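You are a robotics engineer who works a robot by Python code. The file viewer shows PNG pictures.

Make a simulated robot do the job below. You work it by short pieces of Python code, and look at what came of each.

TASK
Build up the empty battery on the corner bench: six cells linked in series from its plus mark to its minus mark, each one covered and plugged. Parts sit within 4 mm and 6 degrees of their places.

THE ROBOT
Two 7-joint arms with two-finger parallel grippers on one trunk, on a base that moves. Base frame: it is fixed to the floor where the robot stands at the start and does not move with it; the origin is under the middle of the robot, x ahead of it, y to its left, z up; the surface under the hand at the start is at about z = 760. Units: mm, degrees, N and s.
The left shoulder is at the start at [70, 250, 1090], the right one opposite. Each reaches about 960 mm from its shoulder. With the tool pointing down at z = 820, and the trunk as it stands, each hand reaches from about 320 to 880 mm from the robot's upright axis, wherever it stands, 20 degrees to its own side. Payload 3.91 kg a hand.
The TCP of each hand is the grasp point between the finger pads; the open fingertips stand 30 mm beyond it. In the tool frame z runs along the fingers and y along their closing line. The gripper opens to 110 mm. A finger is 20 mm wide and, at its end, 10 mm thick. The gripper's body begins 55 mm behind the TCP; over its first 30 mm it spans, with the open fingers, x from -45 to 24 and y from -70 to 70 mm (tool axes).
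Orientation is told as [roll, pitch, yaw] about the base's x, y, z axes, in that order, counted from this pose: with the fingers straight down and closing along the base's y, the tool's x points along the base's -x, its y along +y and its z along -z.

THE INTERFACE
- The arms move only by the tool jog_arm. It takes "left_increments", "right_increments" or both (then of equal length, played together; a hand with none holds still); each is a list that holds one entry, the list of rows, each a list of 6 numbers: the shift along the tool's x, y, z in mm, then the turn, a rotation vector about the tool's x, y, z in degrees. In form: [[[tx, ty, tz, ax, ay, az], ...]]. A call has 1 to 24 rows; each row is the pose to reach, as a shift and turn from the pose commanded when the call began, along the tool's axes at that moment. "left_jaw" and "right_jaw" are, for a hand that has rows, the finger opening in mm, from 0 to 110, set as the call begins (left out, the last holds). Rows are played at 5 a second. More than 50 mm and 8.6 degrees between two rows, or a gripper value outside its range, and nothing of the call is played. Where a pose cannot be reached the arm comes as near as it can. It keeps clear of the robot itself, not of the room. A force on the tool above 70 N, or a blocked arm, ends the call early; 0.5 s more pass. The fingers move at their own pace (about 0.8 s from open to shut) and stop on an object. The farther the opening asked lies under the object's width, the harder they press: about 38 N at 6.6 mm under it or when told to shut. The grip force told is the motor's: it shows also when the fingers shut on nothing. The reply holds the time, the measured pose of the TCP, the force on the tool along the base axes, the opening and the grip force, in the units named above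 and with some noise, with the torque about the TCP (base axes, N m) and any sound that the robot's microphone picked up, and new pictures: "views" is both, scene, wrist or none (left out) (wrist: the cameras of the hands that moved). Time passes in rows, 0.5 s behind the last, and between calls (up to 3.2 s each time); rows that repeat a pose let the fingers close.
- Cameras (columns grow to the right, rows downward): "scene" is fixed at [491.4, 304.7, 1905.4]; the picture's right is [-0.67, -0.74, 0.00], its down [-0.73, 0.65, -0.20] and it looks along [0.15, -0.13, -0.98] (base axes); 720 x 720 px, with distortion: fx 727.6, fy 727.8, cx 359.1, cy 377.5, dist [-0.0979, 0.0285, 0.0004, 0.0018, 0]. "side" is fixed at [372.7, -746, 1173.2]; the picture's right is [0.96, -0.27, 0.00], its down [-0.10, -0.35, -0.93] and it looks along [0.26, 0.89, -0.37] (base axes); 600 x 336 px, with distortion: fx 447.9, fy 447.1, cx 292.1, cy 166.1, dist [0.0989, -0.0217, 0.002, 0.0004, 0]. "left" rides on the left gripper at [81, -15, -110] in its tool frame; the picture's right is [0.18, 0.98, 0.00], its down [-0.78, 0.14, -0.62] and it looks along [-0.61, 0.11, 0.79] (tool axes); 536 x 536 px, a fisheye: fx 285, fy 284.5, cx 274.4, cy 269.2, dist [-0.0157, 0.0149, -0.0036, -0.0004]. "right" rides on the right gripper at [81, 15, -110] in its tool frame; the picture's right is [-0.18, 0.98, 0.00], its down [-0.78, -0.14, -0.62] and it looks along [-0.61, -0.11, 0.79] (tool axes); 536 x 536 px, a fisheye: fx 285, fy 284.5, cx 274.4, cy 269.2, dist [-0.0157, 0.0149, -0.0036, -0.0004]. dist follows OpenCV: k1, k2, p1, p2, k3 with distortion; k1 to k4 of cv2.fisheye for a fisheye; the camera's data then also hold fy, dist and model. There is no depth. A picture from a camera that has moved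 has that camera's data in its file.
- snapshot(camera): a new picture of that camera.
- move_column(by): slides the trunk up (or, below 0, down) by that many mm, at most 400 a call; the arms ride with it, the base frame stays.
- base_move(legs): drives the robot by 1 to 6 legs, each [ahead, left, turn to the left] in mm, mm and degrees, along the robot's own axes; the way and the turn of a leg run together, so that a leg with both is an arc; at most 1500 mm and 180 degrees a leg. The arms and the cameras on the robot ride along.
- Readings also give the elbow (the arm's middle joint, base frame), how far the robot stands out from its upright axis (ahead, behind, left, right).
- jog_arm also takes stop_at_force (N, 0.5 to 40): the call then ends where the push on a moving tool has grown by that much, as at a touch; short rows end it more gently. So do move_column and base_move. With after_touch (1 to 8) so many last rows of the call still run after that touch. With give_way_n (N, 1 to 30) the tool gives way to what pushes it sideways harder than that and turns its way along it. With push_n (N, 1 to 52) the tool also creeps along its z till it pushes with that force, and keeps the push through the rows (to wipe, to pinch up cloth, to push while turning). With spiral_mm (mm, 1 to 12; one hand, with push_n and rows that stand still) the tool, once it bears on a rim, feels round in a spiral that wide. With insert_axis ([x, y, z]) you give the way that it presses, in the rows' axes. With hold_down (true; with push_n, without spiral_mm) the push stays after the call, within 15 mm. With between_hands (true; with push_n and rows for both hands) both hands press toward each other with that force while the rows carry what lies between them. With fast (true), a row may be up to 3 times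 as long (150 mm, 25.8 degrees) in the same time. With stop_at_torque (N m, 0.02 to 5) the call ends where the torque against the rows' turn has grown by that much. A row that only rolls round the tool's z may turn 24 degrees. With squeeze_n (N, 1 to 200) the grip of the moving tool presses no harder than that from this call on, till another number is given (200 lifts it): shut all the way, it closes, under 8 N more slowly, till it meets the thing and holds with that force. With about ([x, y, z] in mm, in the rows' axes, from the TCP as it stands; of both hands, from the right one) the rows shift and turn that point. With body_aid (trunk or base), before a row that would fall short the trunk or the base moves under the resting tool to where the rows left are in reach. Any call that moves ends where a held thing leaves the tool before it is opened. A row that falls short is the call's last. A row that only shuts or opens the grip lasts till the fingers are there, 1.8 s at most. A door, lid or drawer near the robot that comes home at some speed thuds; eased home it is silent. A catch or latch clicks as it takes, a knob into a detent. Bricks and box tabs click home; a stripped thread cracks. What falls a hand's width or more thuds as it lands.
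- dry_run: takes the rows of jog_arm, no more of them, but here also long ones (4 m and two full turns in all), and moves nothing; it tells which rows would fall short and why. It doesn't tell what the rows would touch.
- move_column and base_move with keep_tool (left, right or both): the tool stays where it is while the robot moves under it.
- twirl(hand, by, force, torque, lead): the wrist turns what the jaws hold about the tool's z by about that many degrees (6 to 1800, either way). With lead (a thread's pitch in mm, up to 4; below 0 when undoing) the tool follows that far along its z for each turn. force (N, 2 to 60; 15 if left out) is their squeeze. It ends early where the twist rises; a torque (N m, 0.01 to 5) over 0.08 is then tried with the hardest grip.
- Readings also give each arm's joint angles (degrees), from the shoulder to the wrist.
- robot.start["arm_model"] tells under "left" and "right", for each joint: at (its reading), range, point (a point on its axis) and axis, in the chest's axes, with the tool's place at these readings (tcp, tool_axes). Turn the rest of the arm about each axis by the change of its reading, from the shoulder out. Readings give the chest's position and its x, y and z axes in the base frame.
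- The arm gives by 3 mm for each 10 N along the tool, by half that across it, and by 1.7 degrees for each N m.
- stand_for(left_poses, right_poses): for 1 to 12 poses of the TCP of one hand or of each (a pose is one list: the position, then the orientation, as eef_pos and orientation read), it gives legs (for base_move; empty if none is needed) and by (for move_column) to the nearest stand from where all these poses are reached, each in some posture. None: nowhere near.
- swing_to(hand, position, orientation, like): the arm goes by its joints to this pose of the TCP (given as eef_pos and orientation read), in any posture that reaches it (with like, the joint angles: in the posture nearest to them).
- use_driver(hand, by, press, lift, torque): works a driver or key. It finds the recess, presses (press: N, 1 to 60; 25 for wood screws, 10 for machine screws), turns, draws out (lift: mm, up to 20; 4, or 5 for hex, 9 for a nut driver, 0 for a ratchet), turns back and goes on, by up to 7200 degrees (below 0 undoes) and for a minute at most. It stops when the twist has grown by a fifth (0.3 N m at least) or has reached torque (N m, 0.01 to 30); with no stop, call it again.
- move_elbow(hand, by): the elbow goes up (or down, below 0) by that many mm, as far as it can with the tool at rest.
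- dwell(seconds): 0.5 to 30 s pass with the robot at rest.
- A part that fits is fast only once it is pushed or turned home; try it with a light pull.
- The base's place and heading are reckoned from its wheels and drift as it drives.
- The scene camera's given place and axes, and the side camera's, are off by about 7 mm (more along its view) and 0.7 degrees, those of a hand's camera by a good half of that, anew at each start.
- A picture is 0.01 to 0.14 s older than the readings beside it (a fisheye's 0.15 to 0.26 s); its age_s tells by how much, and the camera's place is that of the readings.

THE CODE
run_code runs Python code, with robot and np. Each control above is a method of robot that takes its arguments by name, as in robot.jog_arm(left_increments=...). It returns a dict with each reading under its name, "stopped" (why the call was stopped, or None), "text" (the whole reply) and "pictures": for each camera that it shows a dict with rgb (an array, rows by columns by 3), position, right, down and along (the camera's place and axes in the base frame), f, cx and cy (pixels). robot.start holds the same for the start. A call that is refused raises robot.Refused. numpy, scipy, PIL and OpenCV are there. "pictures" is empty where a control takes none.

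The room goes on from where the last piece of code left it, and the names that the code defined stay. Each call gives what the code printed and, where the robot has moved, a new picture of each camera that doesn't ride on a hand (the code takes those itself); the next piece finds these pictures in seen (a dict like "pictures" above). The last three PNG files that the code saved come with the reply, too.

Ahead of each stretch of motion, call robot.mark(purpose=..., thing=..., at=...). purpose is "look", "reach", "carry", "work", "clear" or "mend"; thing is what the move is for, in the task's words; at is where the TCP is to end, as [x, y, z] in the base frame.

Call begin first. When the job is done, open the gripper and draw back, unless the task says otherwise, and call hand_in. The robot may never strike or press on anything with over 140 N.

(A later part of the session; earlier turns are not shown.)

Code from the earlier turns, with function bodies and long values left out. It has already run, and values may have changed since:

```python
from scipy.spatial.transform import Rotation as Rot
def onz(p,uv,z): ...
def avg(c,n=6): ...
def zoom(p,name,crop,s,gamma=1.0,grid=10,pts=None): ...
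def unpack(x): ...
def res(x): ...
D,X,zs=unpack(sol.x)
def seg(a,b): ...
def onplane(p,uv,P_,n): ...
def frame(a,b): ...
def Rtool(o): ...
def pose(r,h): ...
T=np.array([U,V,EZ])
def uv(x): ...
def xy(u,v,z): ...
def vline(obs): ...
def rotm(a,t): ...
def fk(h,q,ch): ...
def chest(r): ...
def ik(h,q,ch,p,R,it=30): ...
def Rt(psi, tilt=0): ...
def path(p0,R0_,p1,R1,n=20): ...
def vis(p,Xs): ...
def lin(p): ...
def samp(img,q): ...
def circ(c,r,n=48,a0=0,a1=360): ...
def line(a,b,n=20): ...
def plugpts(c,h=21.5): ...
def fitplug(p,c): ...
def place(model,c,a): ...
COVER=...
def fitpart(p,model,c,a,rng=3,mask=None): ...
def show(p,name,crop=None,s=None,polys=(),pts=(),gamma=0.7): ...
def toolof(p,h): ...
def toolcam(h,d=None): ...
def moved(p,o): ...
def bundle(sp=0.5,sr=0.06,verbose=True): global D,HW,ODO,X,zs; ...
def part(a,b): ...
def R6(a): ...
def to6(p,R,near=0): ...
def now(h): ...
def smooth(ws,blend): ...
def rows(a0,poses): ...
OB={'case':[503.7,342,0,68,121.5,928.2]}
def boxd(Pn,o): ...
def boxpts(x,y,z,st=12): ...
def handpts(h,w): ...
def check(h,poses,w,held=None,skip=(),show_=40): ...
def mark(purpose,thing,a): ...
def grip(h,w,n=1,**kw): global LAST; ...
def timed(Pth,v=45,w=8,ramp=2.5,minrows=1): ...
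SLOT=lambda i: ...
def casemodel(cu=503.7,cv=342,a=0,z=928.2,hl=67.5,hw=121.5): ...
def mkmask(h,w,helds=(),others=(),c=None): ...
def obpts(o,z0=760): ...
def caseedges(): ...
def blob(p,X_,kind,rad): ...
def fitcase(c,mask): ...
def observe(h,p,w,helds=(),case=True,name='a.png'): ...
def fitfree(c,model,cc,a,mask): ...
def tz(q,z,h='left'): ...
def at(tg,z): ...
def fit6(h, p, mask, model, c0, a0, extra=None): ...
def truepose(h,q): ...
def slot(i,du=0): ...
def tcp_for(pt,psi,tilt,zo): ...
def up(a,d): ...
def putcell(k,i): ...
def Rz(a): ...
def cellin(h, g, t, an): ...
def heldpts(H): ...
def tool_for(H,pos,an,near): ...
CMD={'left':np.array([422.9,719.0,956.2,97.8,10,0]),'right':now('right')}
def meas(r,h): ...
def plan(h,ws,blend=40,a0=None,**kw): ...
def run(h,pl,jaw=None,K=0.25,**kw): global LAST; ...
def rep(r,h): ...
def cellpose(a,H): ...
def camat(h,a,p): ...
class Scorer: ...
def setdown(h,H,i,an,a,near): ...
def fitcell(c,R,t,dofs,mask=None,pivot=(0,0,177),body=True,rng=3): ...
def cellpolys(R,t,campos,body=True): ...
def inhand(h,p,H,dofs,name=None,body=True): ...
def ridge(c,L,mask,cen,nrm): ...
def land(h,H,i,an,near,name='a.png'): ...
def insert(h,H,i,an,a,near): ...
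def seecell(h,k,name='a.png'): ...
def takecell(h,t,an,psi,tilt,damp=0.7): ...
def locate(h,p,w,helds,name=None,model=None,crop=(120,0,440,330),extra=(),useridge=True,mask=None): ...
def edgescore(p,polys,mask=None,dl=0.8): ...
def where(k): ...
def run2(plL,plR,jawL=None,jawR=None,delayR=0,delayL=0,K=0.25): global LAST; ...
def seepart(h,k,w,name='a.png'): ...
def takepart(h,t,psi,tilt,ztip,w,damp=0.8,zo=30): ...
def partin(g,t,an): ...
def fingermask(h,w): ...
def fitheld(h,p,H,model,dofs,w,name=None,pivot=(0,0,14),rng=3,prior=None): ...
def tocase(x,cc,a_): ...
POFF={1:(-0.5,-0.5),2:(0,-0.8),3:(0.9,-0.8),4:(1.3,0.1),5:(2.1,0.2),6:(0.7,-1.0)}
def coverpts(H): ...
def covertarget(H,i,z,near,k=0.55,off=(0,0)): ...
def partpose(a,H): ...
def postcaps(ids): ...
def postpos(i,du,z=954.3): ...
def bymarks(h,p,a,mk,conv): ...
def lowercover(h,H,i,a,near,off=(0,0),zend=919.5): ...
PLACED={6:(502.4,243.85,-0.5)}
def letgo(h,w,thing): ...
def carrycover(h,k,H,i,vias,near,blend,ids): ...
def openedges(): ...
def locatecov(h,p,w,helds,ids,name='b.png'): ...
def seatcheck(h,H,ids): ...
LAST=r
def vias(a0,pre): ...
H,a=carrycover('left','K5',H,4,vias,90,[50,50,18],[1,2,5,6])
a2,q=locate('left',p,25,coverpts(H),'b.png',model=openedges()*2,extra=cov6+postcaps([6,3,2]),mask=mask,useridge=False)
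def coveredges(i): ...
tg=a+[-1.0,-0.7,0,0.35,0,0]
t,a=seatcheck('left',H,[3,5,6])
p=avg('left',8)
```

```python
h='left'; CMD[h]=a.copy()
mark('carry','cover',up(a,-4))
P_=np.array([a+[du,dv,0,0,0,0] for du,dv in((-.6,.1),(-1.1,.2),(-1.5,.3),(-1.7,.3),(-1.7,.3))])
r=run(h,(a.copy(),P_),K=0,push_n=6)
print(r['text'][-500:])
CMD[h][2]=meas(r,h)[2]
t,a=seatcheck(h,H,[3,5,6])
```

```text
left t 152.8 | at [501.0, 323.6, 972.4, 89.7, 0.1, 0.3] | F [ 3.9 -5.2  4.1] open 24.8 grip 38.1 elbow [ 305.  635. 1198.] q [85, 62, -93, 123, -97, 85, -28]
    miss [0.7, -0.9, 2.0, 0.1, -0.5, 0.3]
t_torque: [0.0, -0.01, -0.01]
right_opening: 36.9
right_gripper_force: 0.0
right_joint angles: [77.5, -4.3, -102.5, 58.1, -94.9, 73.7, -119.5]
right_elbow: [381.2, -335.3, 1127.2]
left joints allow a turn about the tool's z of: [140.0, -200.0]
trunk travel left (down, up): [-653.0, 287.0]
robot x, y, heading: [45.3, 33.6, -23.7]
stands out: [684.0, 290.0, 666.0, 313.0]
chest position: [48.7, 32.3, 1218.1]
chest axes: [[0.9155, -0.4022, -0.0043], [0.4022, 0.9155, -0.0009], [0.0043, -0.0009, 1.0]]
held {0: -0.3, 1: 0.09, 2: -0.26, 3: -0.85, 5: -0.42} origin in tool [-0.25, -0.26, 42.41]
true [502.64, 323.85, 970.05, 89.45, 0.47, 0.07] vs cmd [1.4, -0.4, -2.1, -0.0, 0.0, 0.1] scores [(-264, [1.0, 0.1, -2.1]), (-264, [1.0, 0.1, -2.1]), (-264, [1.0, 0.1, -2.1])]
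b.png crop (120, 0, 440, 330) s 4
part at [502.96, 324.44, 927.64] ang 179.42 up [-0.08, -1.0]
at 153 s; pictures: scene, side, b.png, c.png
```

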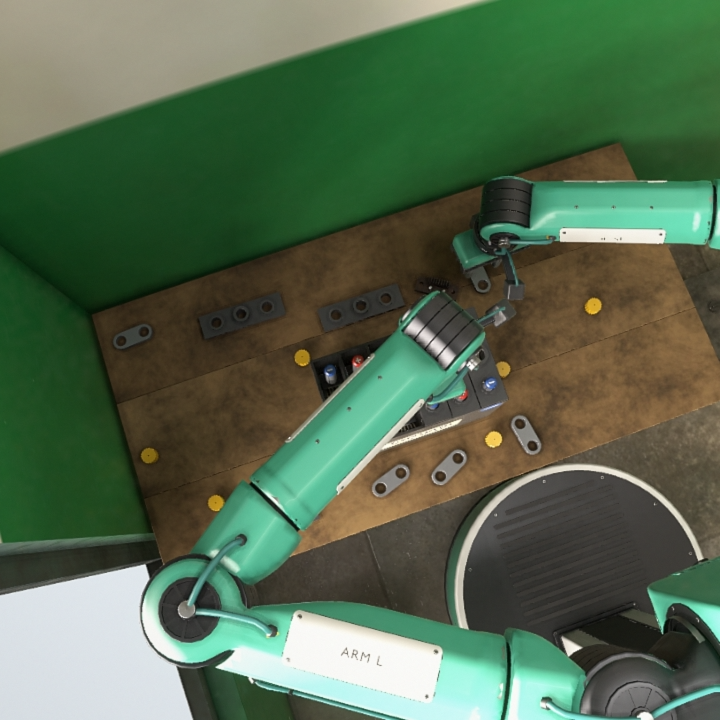

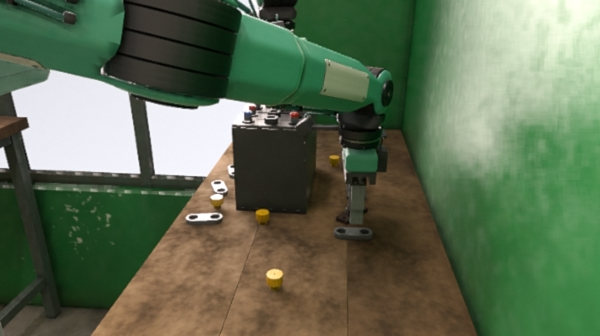

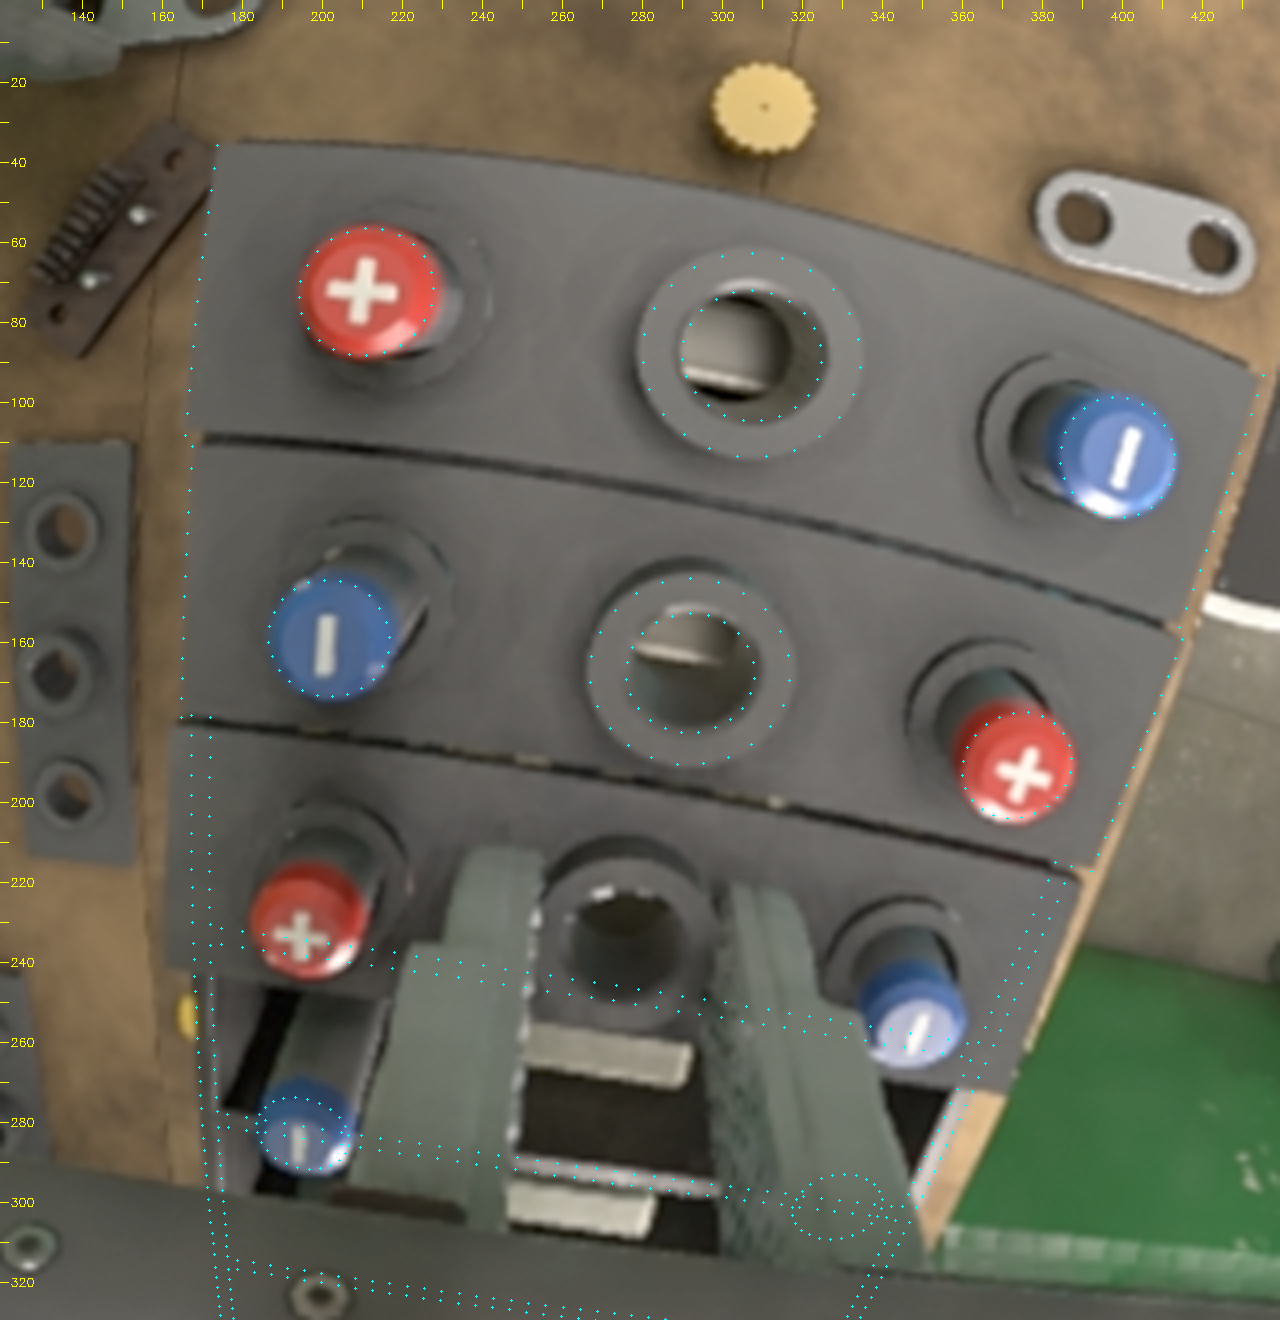

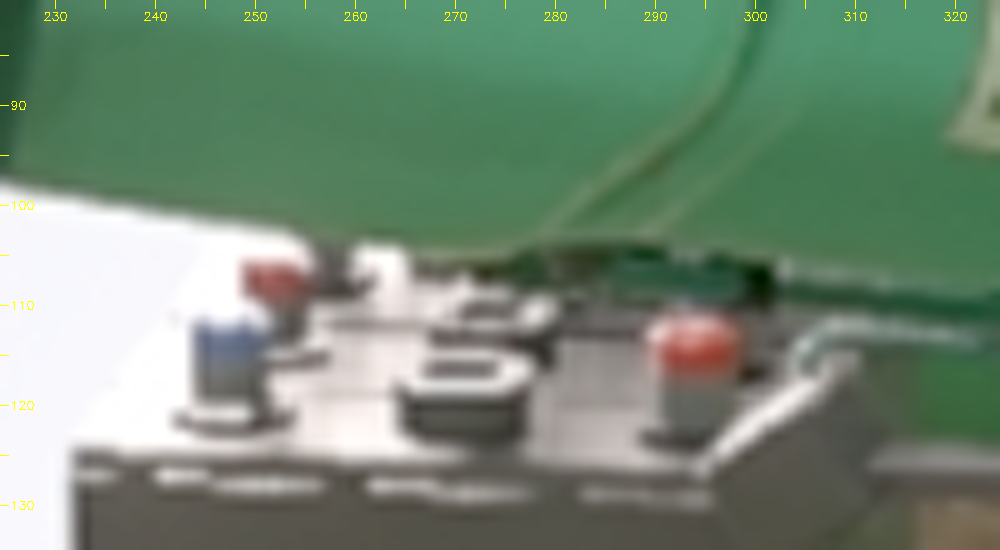

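```python
h='left'
a0=CMD[h].copy()
r=run(h,(a0,np.array([a0+[-.2,-.1,3.0,0,0,0]])),K=0)
t,a=seatcheck(h,H,[3,5,6]); print(uv(np.array(r['left_force'])))
```

```text
left t 153.3 | at [501.3, 323.9, 971.9, 89.8, -0.0, 0.4] | F [ 6.3 -4.1 -0.6] open 24.8 grip 38.1 elbow [ 307.  639. 1196.] q [85, 62, -93, 124, -97, 85, -28]
    miss [-0.2, -0.5, -2.7, 0.3, -0.5, 0.3]
held {0: -0.28, 1: -0.01, 2: -0.46, 3: -1.07, 5: -0.42} origin in tool [-0.4, -0.25, 42.61]
true [502.51, 323.91, 970.16, 89.52, 0.4, 0.13] vs cmd [1.5, -0.2, -5.0, 0.0, -0.0, 0.2] scores [(-259, [1.6, 0.0, -3.6]), (-259, [1.6, 0.0, -3.6]), (-259, [1.6, 0.0, -3.6])]
b.png crop (120, 0, 440, 330) s 4
part at [502.86, 324.61, 927.56] ang 179.50 up [-0.13, -1.15]
[ 6.3 -4.1 -0.6]
at 153 s; pictures: scene, side, b.png, c.png
```

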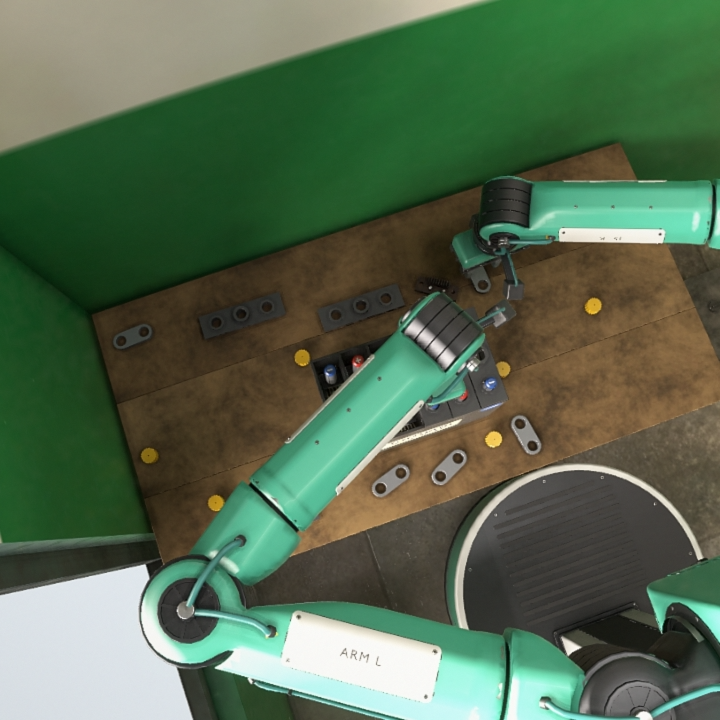

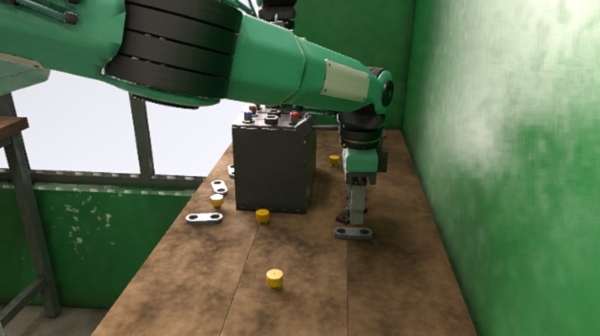

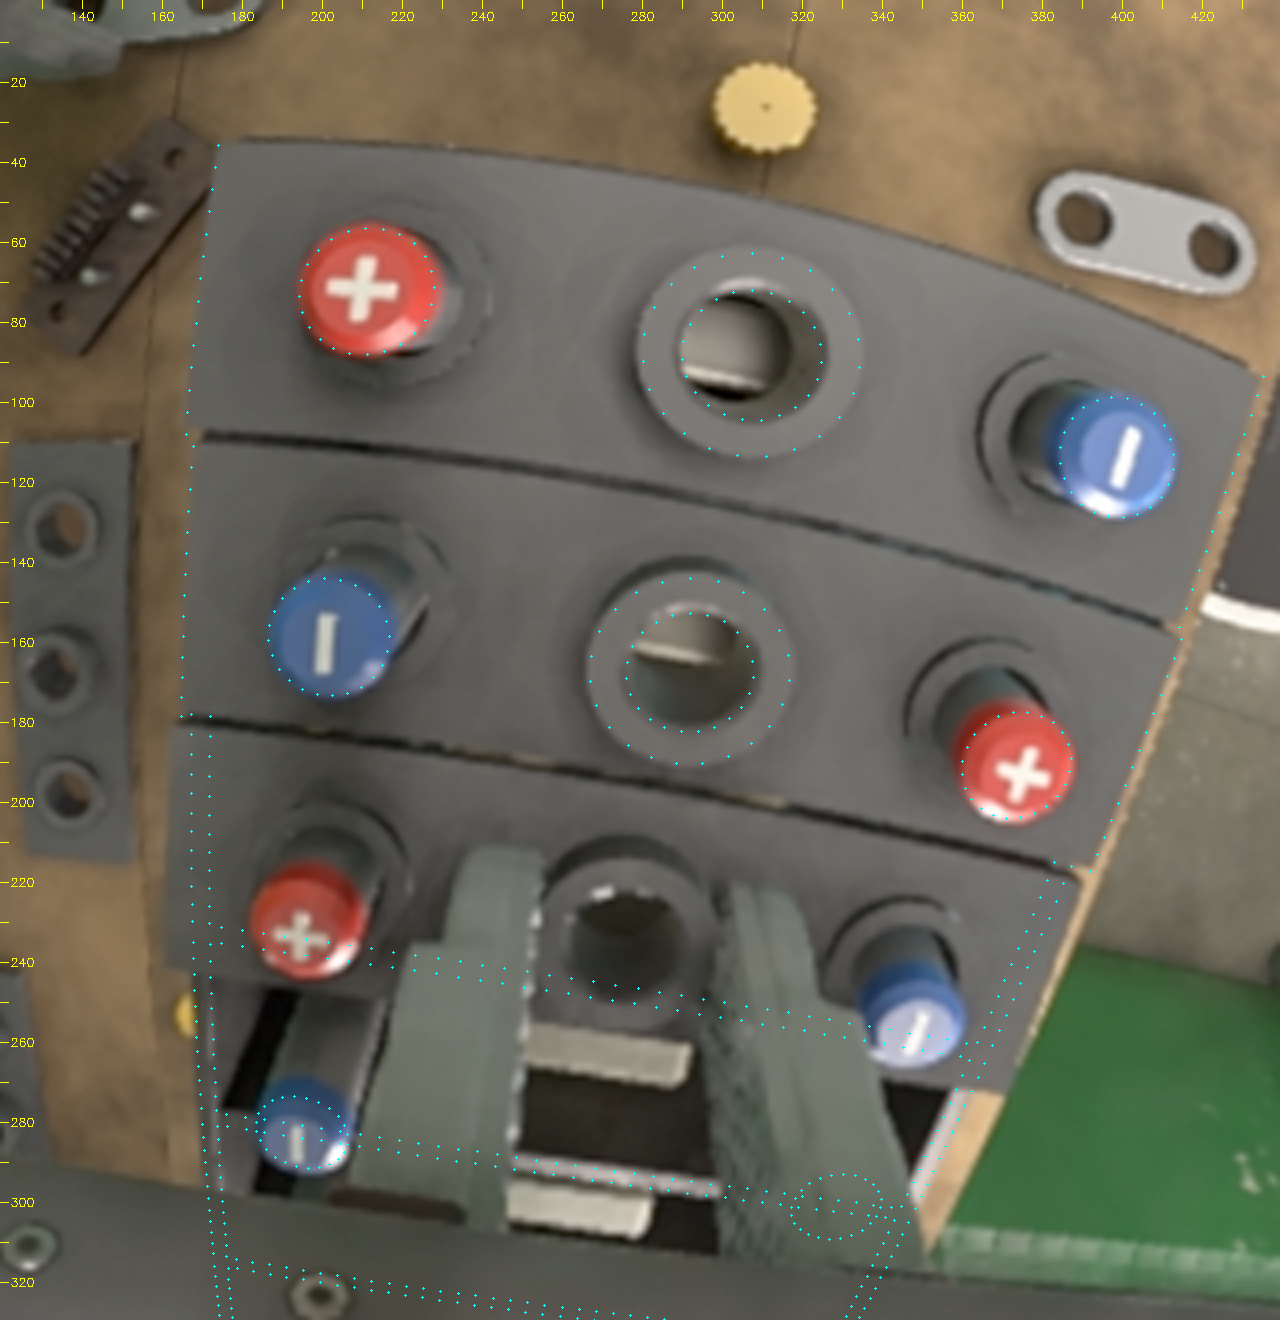

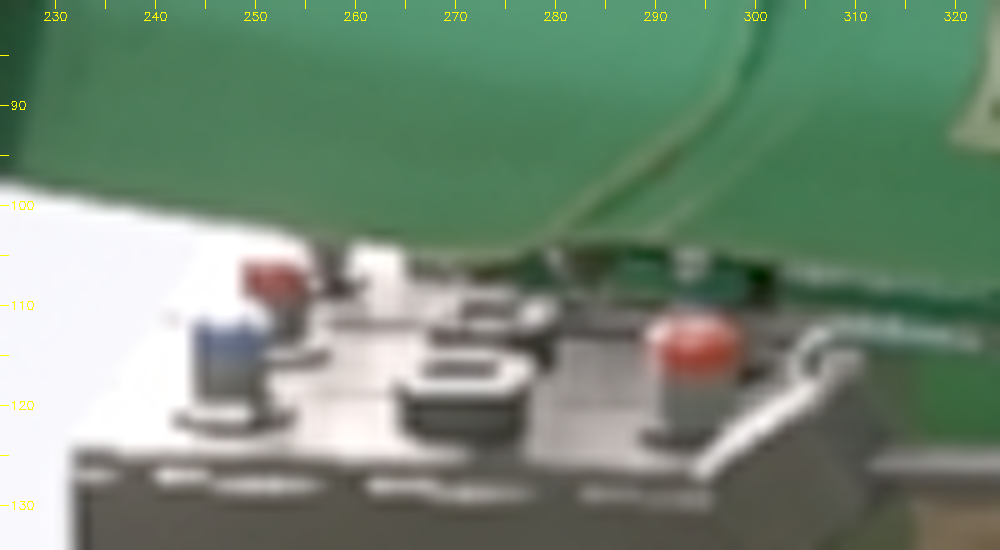

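```python
h='left'
a0=CMD[h].copy()
P_=np.array([a0+[du,dv,dz,0,0,0] for du,dv,dz in((-.9,-.1,.4),(-1.5,-.2,.4),(-1.5,-.2,-1.5),(-1.4,-.2,-4),(-1.2,-.2,-6.5))])
r=run(h,(a0,P_),K=0,stop_at_force=12)
print(r['stopped'])
CMD[h][2]=meas(r,h)[2]-1.5
t,a=seatcheck(h,H,[3,5,6]); print(T@np.array(r['left_force']))
```

```text
left t 155.1 | at [499.6, 322.9, 971.9, 89.7, -0.1, 0.5] | F [ 3.7 -0.9  0. ] open 24.8 grip 38.2 elbow [ 306.  641. 1199.] q [84, 62, -92, 124, -97, 85, -28]
    ["stopped in row 5 (left hand): the force on the tool changed by as much as was asked; the commanded pose now lies on the row's line, as far along as the tool got"]
    miss [-0.0, -0.8, 3.7, 0.3, -0.5, 0.6]
stopped in row 5 (left hand): the force on the tool changed by as much as was asked; the commanded pose now lies on the row's line, as far along as the tool got
held {0: 0.12, 1: -0.06, 2: -0.7, 3: -0.79, 5: -0.5} origin in tool [-0.37, 0.16, 42.85]
true [501.52, 324.05, 970.0, 89.48, 0.37, 0.28] vs cmd [1.7, 0.1, -0.9, -0.0, -0.1, 0.3] scores [(-260, [1.7, 0.6, -1.6]), (-260, [1.7, 0.6, -1.6]), (-260, [1.7, 0.6, -1.6])]
b.png crop (120, 0, 440, 330) s 4
part at [501.58, 324.7, 927.15] ang 179.38 up [-0.28, -0.85]
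[ 3.7 -0.9  0. ]
at 155 s; pictures: scene, side, b.png, c.png
```

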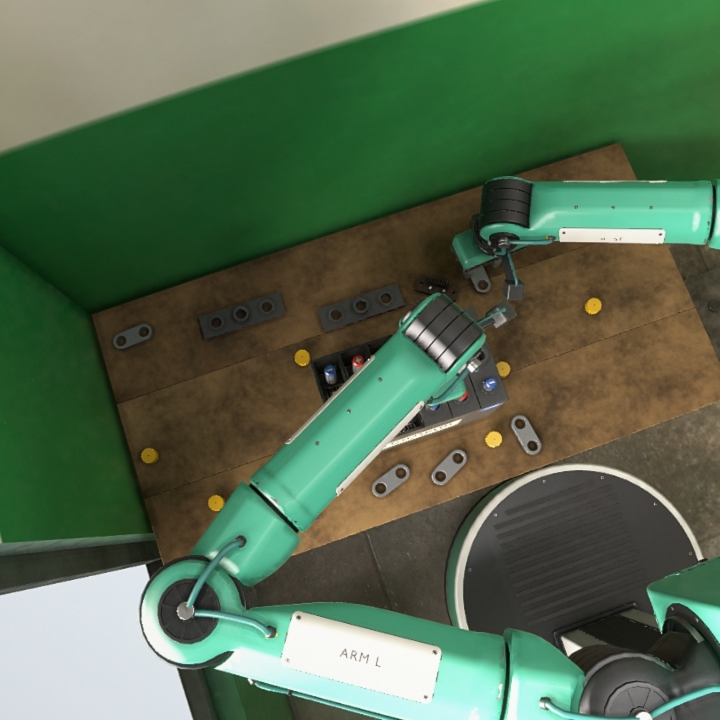

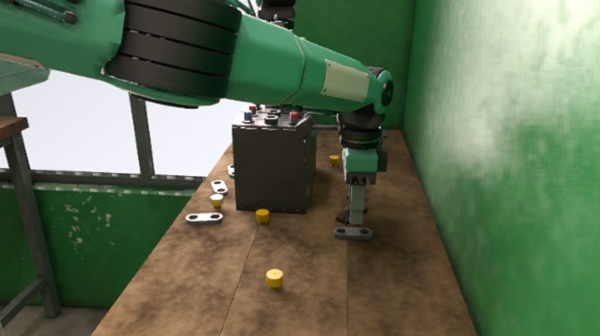

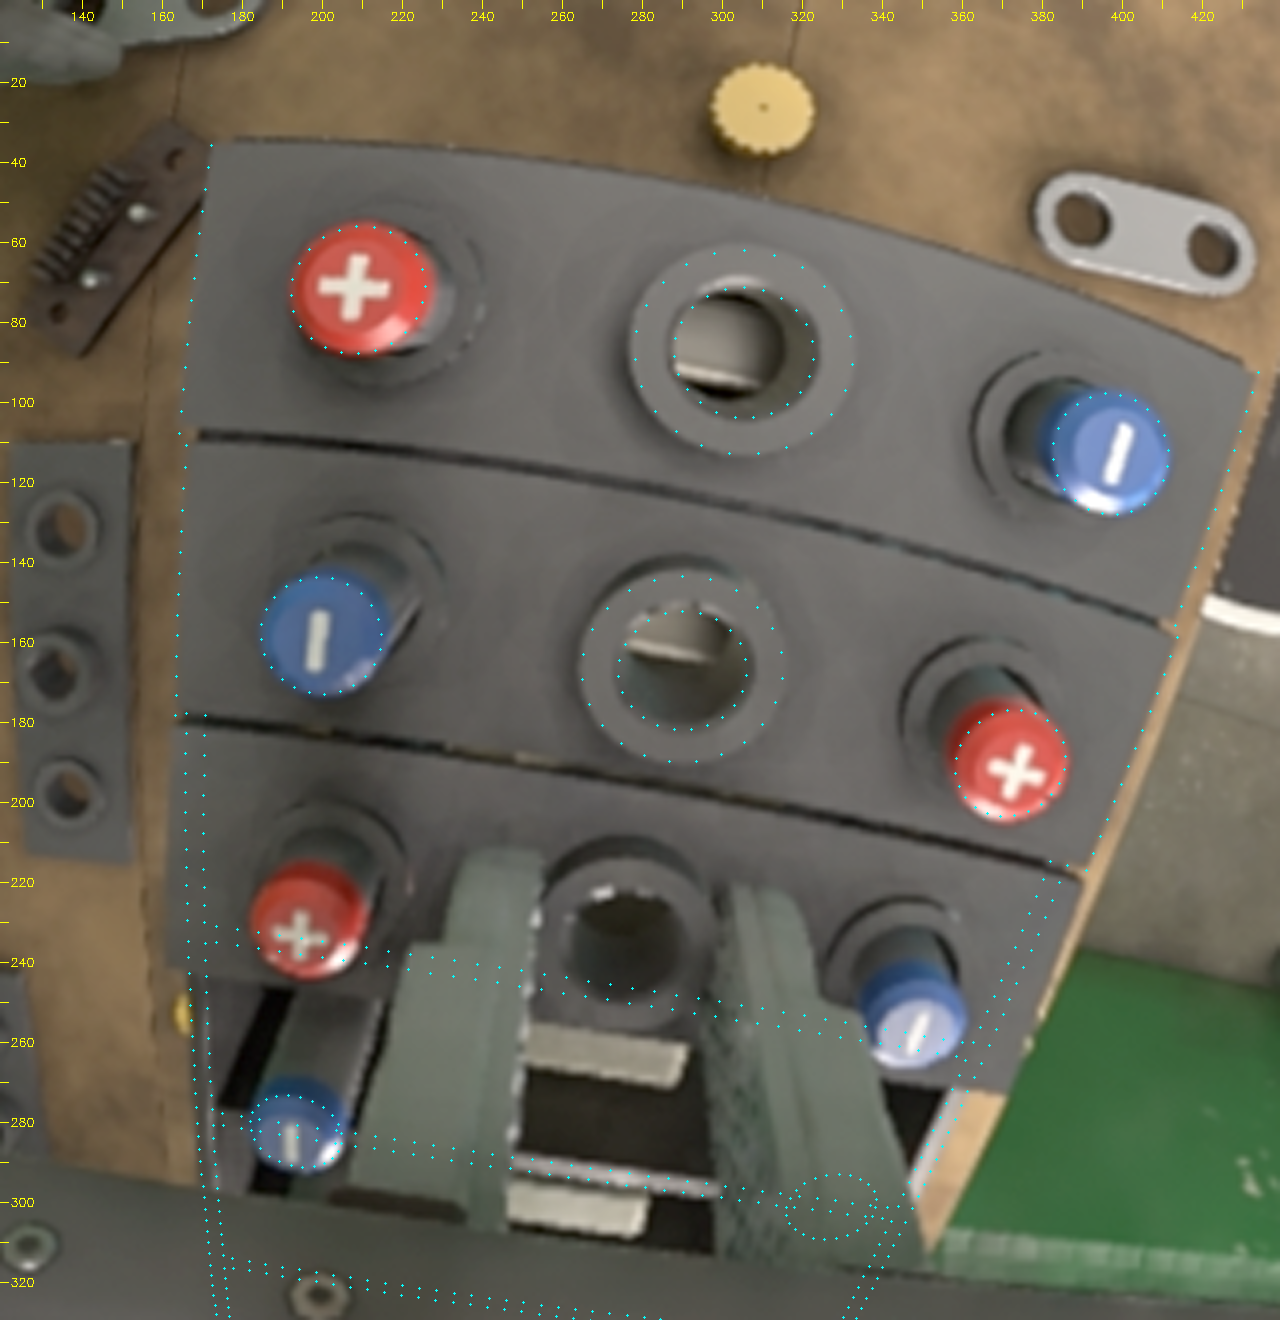

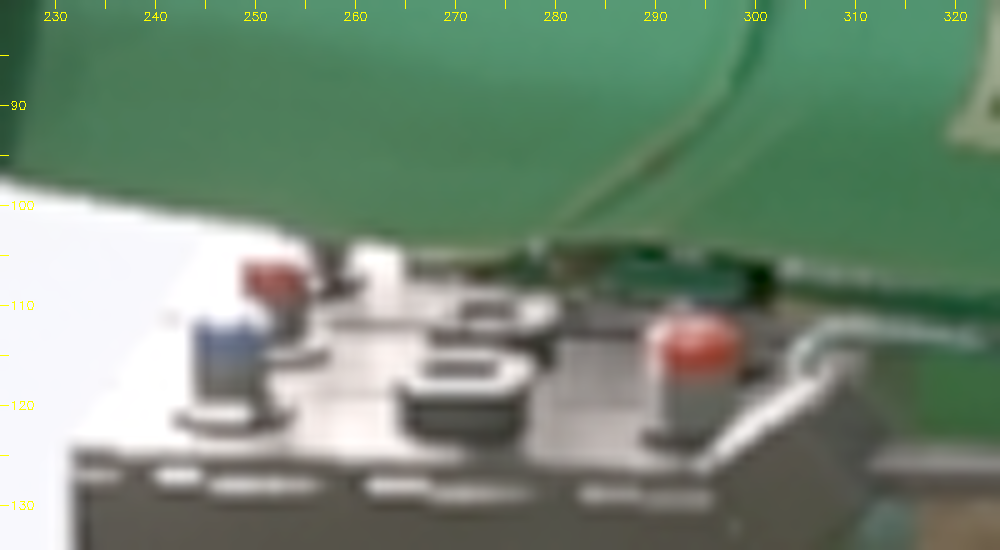

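```python
print([ (np.round(P_.min(0),1).tolist(),np.round(P_.max(0),1).tolist()) for P_ in COVER])
p=avg('left',24)
zoom(p,'a.png',(150,160,240,260),14,0.6,5)
zoom(p,'b.png',(320,195,410,295),14,0.6,5)
zoom(avg('scene',12),'c.png',(390,320,520,440),10,0.6,5)
```

```text
[([-68.7, 19.7, 8.5], [68.7, 19.7, 8.5]), ([-68.7, -19.7, 8.5], [68.7, -19.7, 8.5]), ([68.7, -19.7, 8.5], [68.7, 19.7, 8.5]), ([-68.7, -19.7, 8.5], [-68.7, 19.7, 8.5]), ([34.9, -8.2, 12.5], [51.2, 8.2, 12.5]), ([-51.1, -8.2, 12.5], [-34.8, 8.2, 12.5]), ([-7.9, -8.0, 19.0], [8.0, 8.0, 19.0]), ([-12.4, -12.5, 19.0], [12.5, 12.5, 19.0])]
at 155 s; pictures: a.png, b.png, c.png
```

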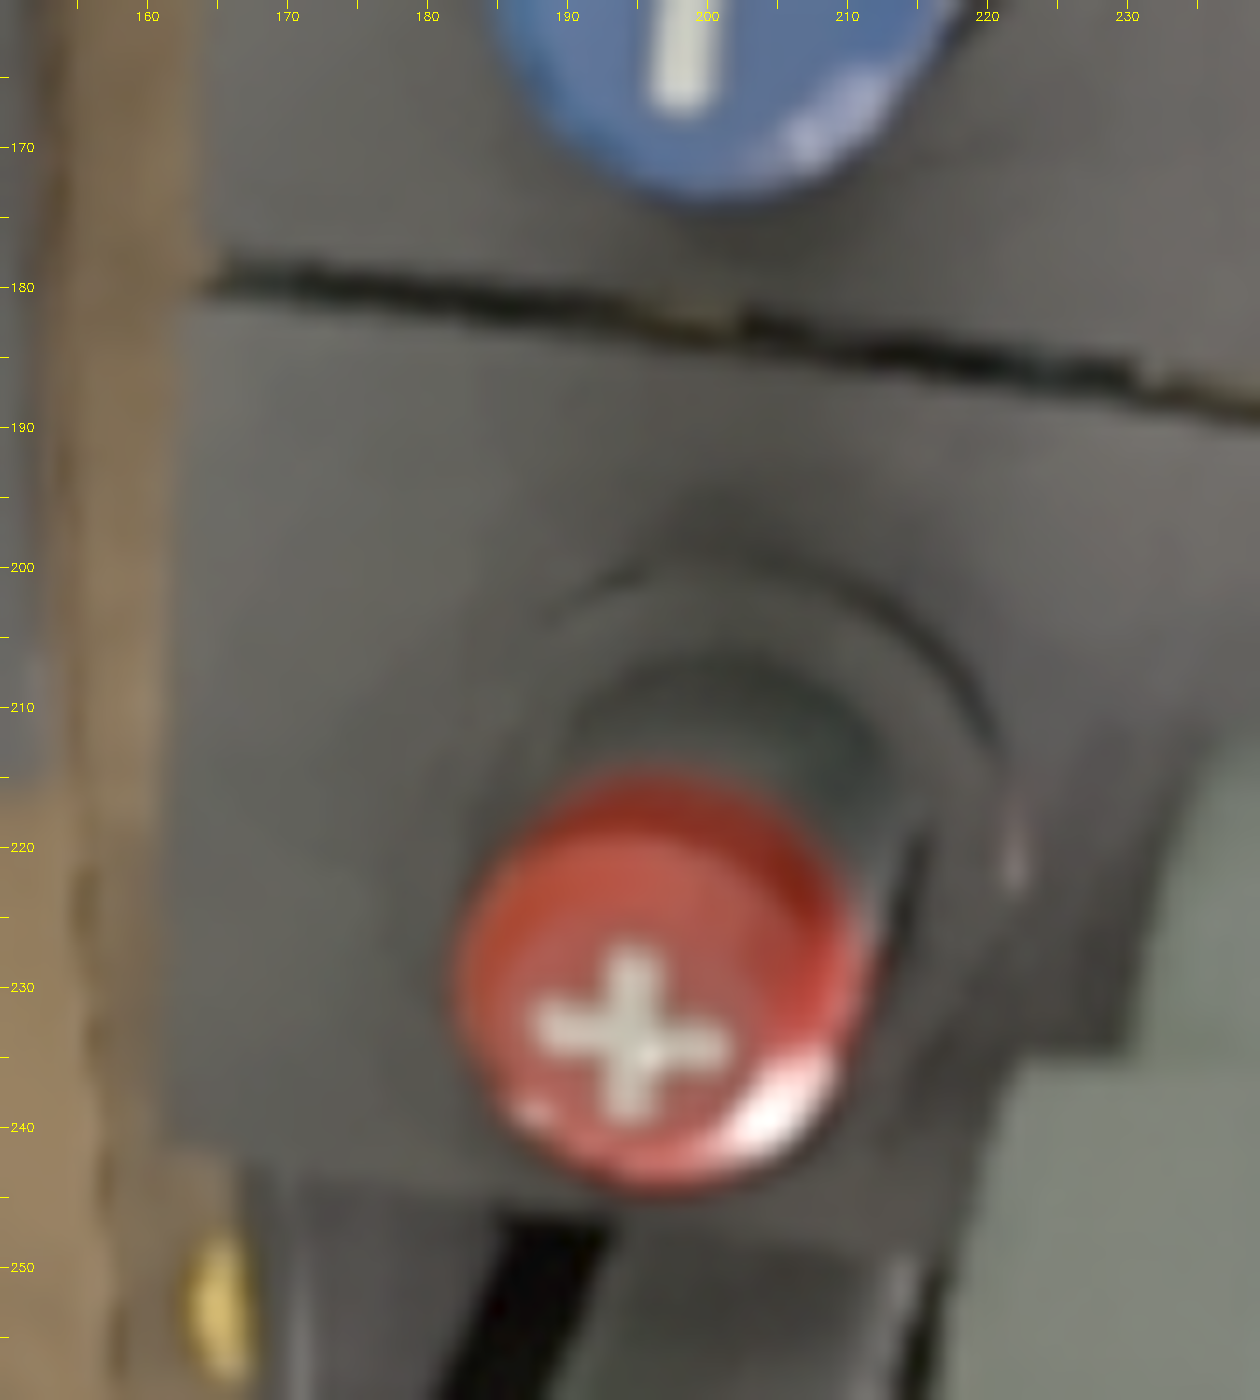

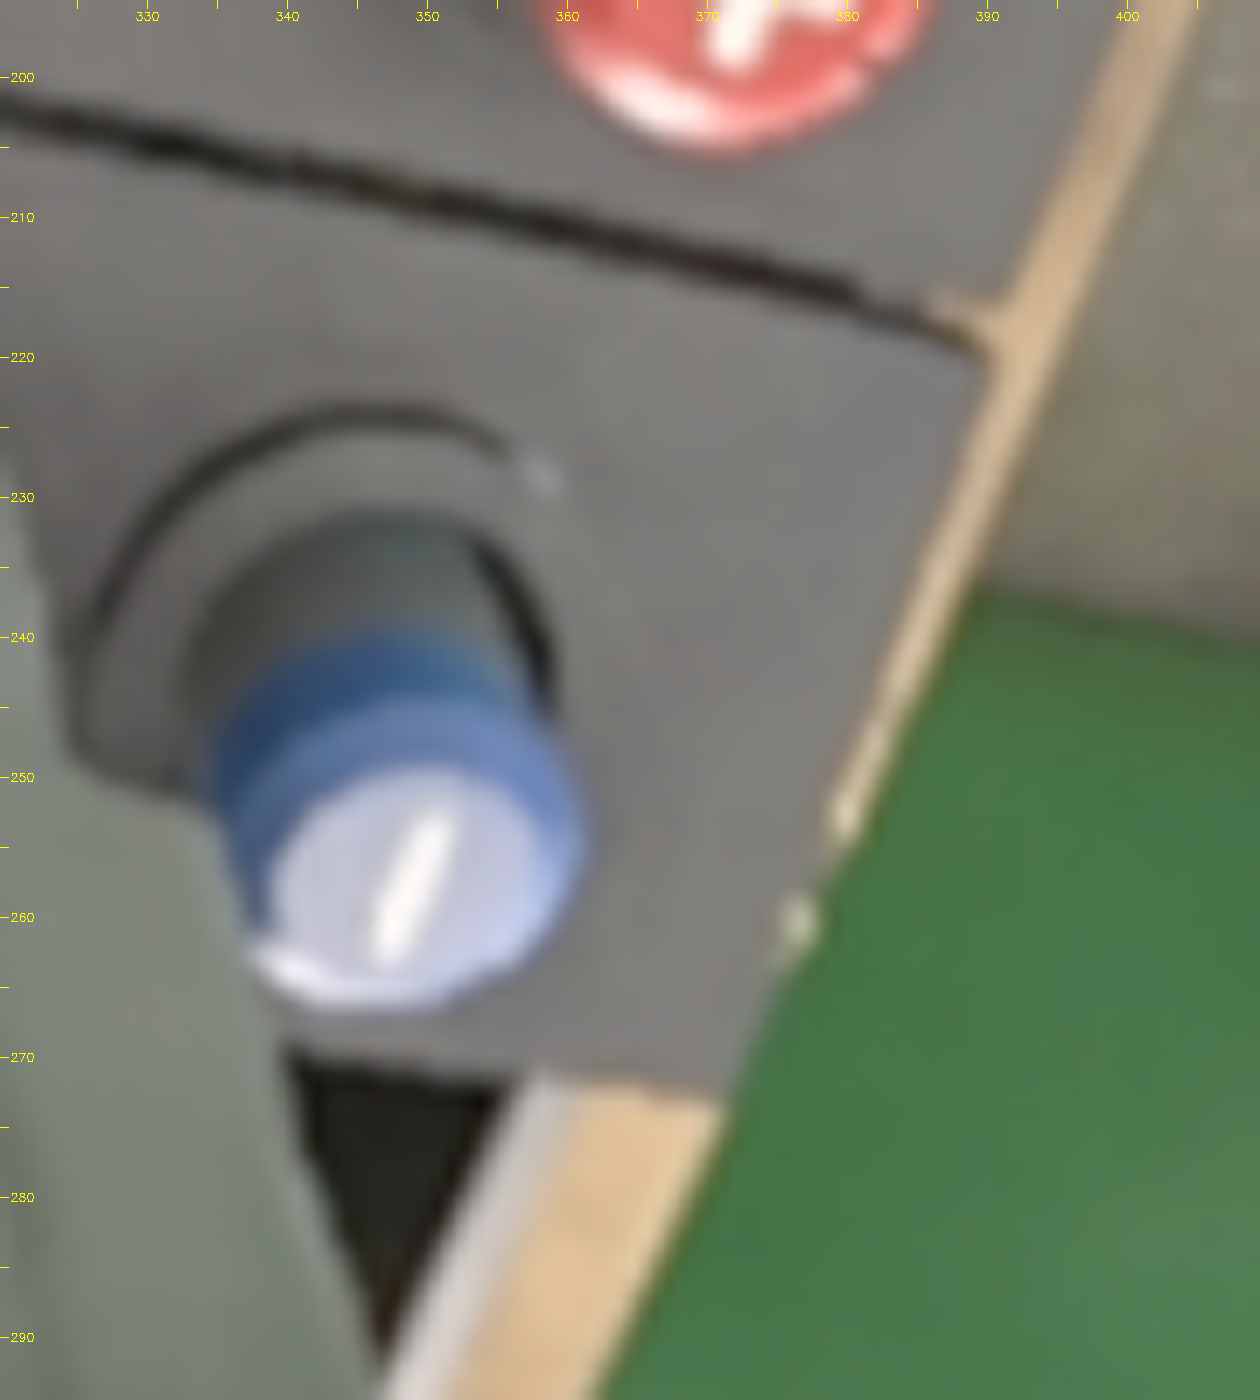

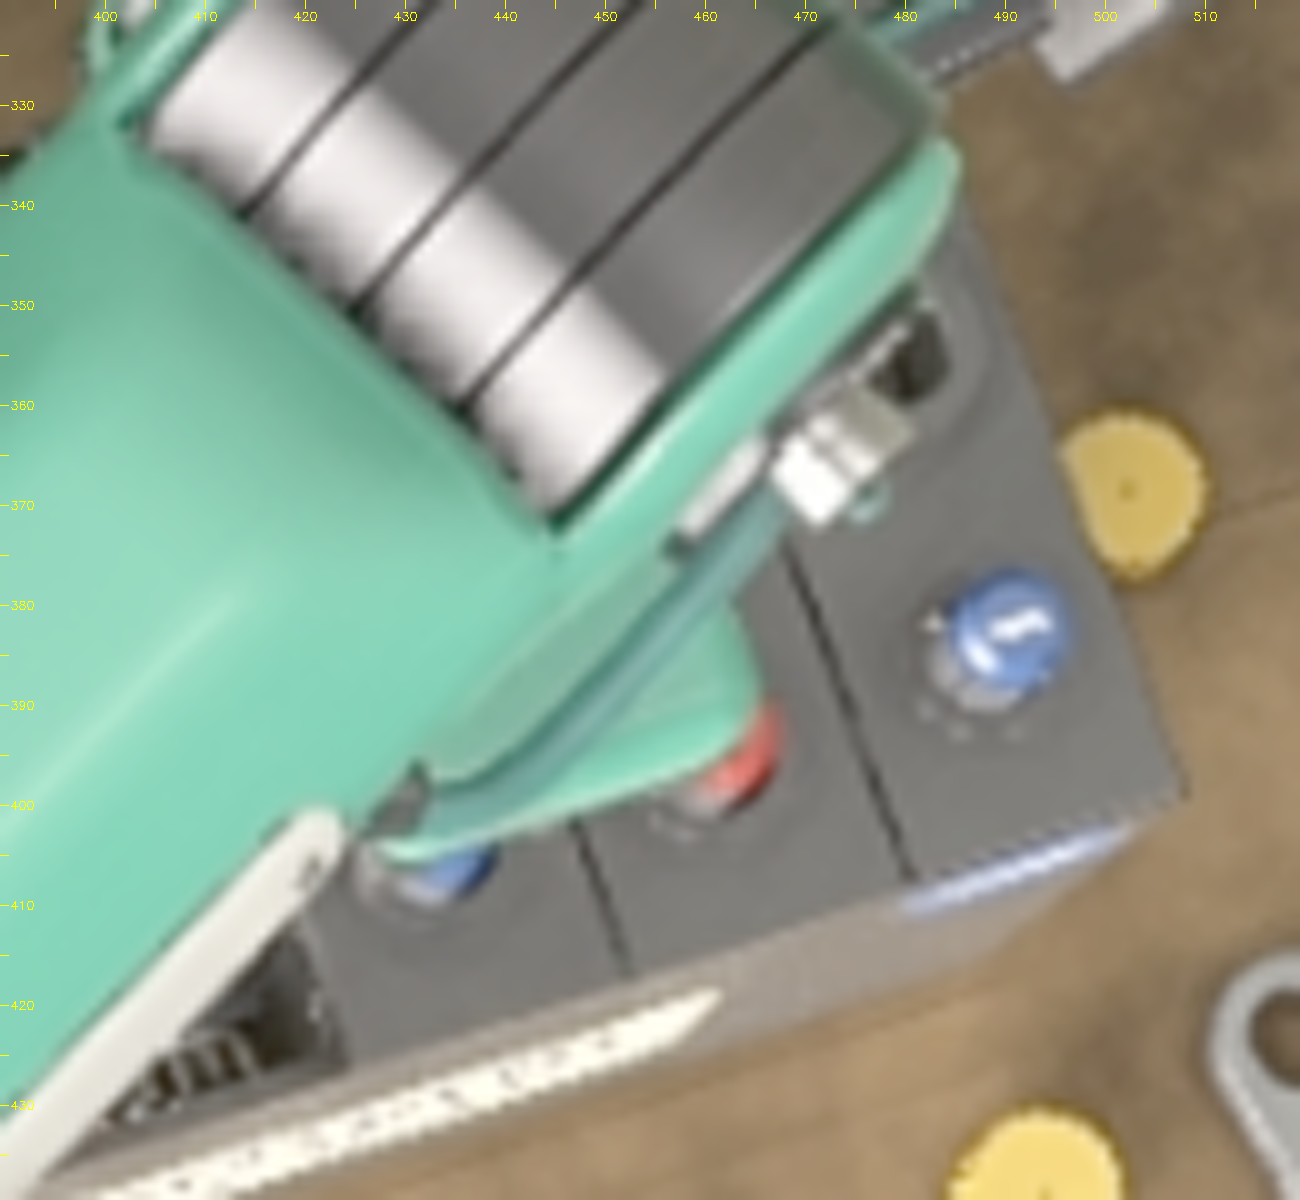

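```python
q=camat('left',a,p)
def zfrom(c1,c2,L=137.4):
    from scipy.optimize import brentq
    f=lambda z:np.linalg.norm(np.diff(onz(q,np.array([c1,c2],float),z),axis=0))-L
    z=brentq(f,900,960); P_=uv(onz(q,np.array([c1,c2],float),z)); return round(z,1),P_[:,:2].round(1).tolist(),P_[:,0].mean().round(1)
print('held near',zfrom((162.9,180.8),(390.3,220.3)))
print('held far',zfrom((160.8,241.5),(371,273)))
print('5 far',zfrom((164,178),(391,216.5)))
zoom(p,'a.png',(155,20,205,130),12,0.6,5)
zoom(p,'b.png',(385,75,445,175),12,0.6,5)
print(uv(q['position']))
```

```text
held near (933.1, [[570.2, 305.4], [432.8, 306.8]], np.float64(501.5))
held far (938.9, [[570.7, 343.8], [433.3, 344.7]], np.float64(502.0))
5 far (931.8, [[570.0, 304.1], [432.6, 304.8]], np.float64(501.3))
[ 516.5  242.9 1080.5]
at 155 s; pictures: a.png, b.png
```

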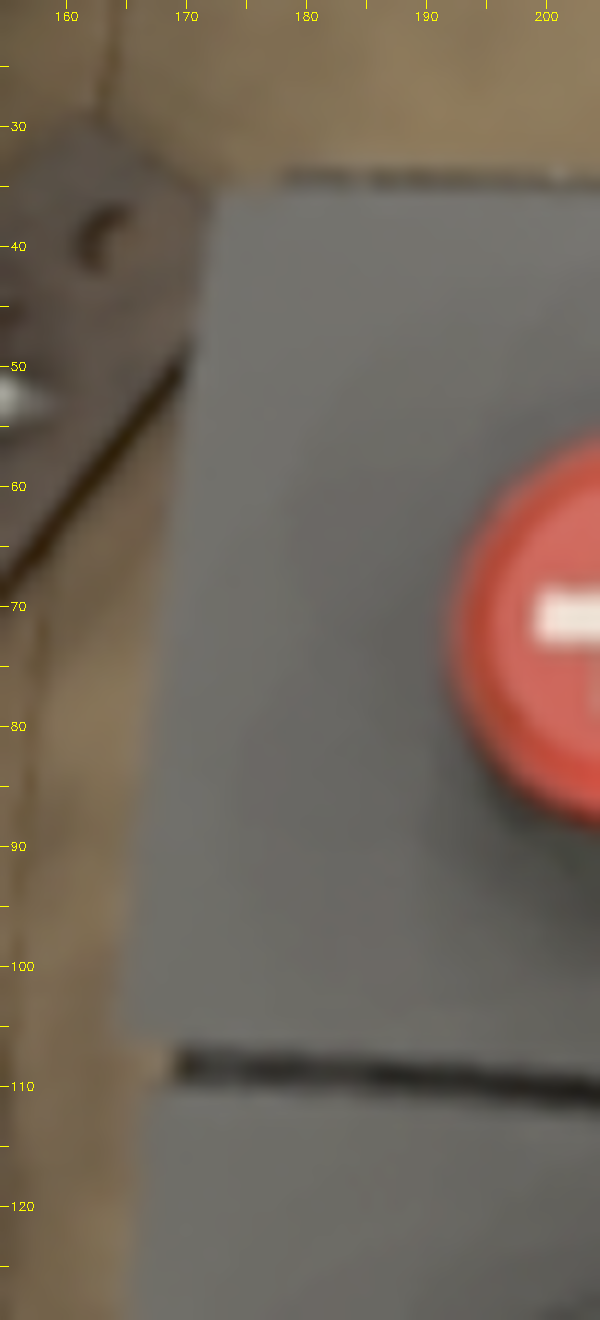

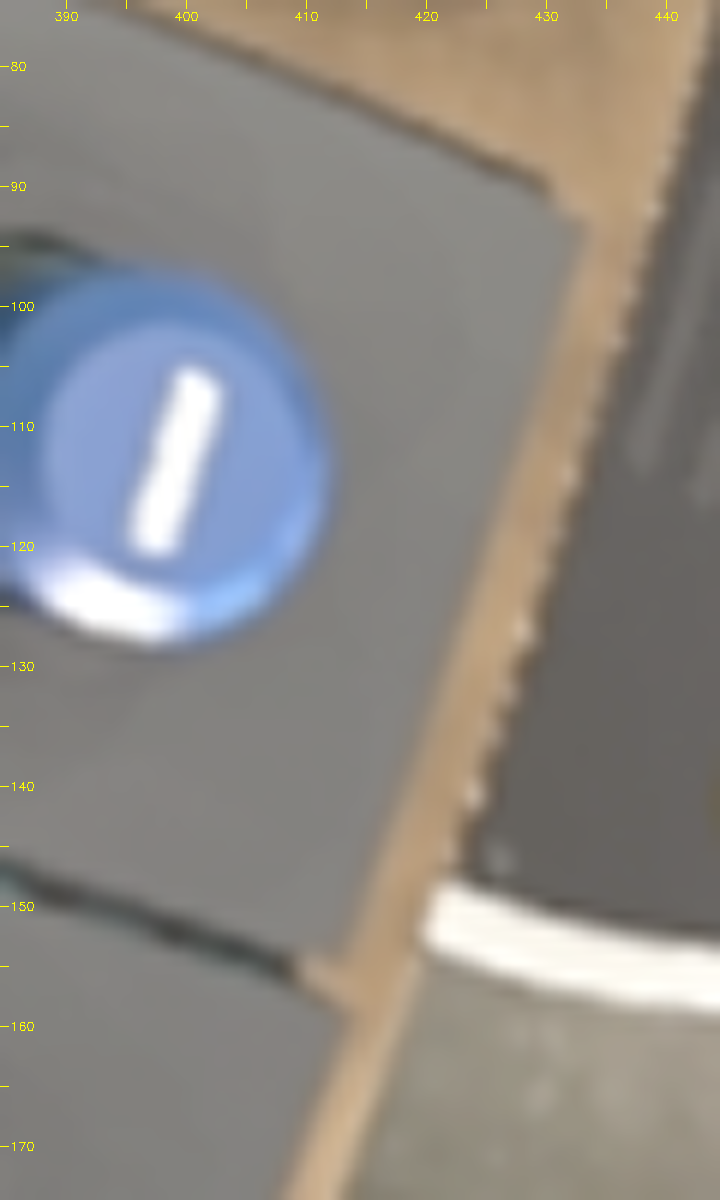

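```python
tc=dict(toolcam('left')); tc['rgb']=p['rgb']; mask=mkmask('left',25)
for rx in(-7,-3.5,0,3.5,7):
    R0=H[0]@Rot.from_euler('x',rx,degrees=True).as_matrix(); pv=np.array([0,0,14.]); H0=(R0,H[1]+H[0]@pv-R0@pv)
    H2=fitheld('left',p,H0,COVER,[0,1,2,3,4,5],25,None,rng=1.5)
    print(rx,'score %.1f'%edgescore(tc,[H2[1]+m@H2[0].T for m in COVER],mask)); partpose(a,H2)
H2=fitheld('left',p,H,COVER,[0,1,2,3,4,5],25,'a.png',rng=1.5)
```

```text
held {0: 0.32, 1: -0.19, 2: -0.68, 3: -1.24, 4: -0.32, 5: -0.39} origin in tool [-2.4, 0.44, 42.66]
-7 score 106.5
part at [504.28, 329.2, 927.67] ang 89.14 up [-8.38, -6.56]
held {0: 0.32, 1: -0.24, 2: -0.67, 3: -4.76, 4: -0.33, 5: -0.38} origin in tool [-2.41, 0.44, 42.66]
-3.5 score 106.5
part at [504.25, 326.61, 927.43] ang 89.14 up [-8.34, -3.11]
held {0: 0.31, 1: -0.27, 2: -0.64, 3: -8.22, 4: -0.33, 5: -0.38} origin in tool [-2.39, 0.44, 42.65]
0 score 106.5
part at [504.19, 324.0, 927.36] ang 89.13 up [-8.24, 0.36]
held {0: 0.03, 1: 0.26, 2: -0.59, 3: 0.2, 4: -1.11, 5: 0.15} origin in tool [1.08, 0.33, 42.68]
3.5 score 89.9
part at [500.68, 321.34, 927.39] ang 89.56 up [3.69, 2.94]
held {0: -0.61, 1: 0.74, 2: -0.2, 3: 0.11, 4: -1.41, 5: 0.38} origin in tool [2.37, -0.25, 42.12]
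7 score 91.0
part at [499.34, 318.26, 928.26] ang 89.69 up [7.15, 6.05]
held {0: 0.31, 1: -0.27, 2: -0.64, 3: -8.22, 4: -0.33, 5: -0.38} origin in tool [-2.39, 0.44, 42.65]
a.png crop (146, 165, 405, 288) s 5
at 155 s; pictures: a.png
```

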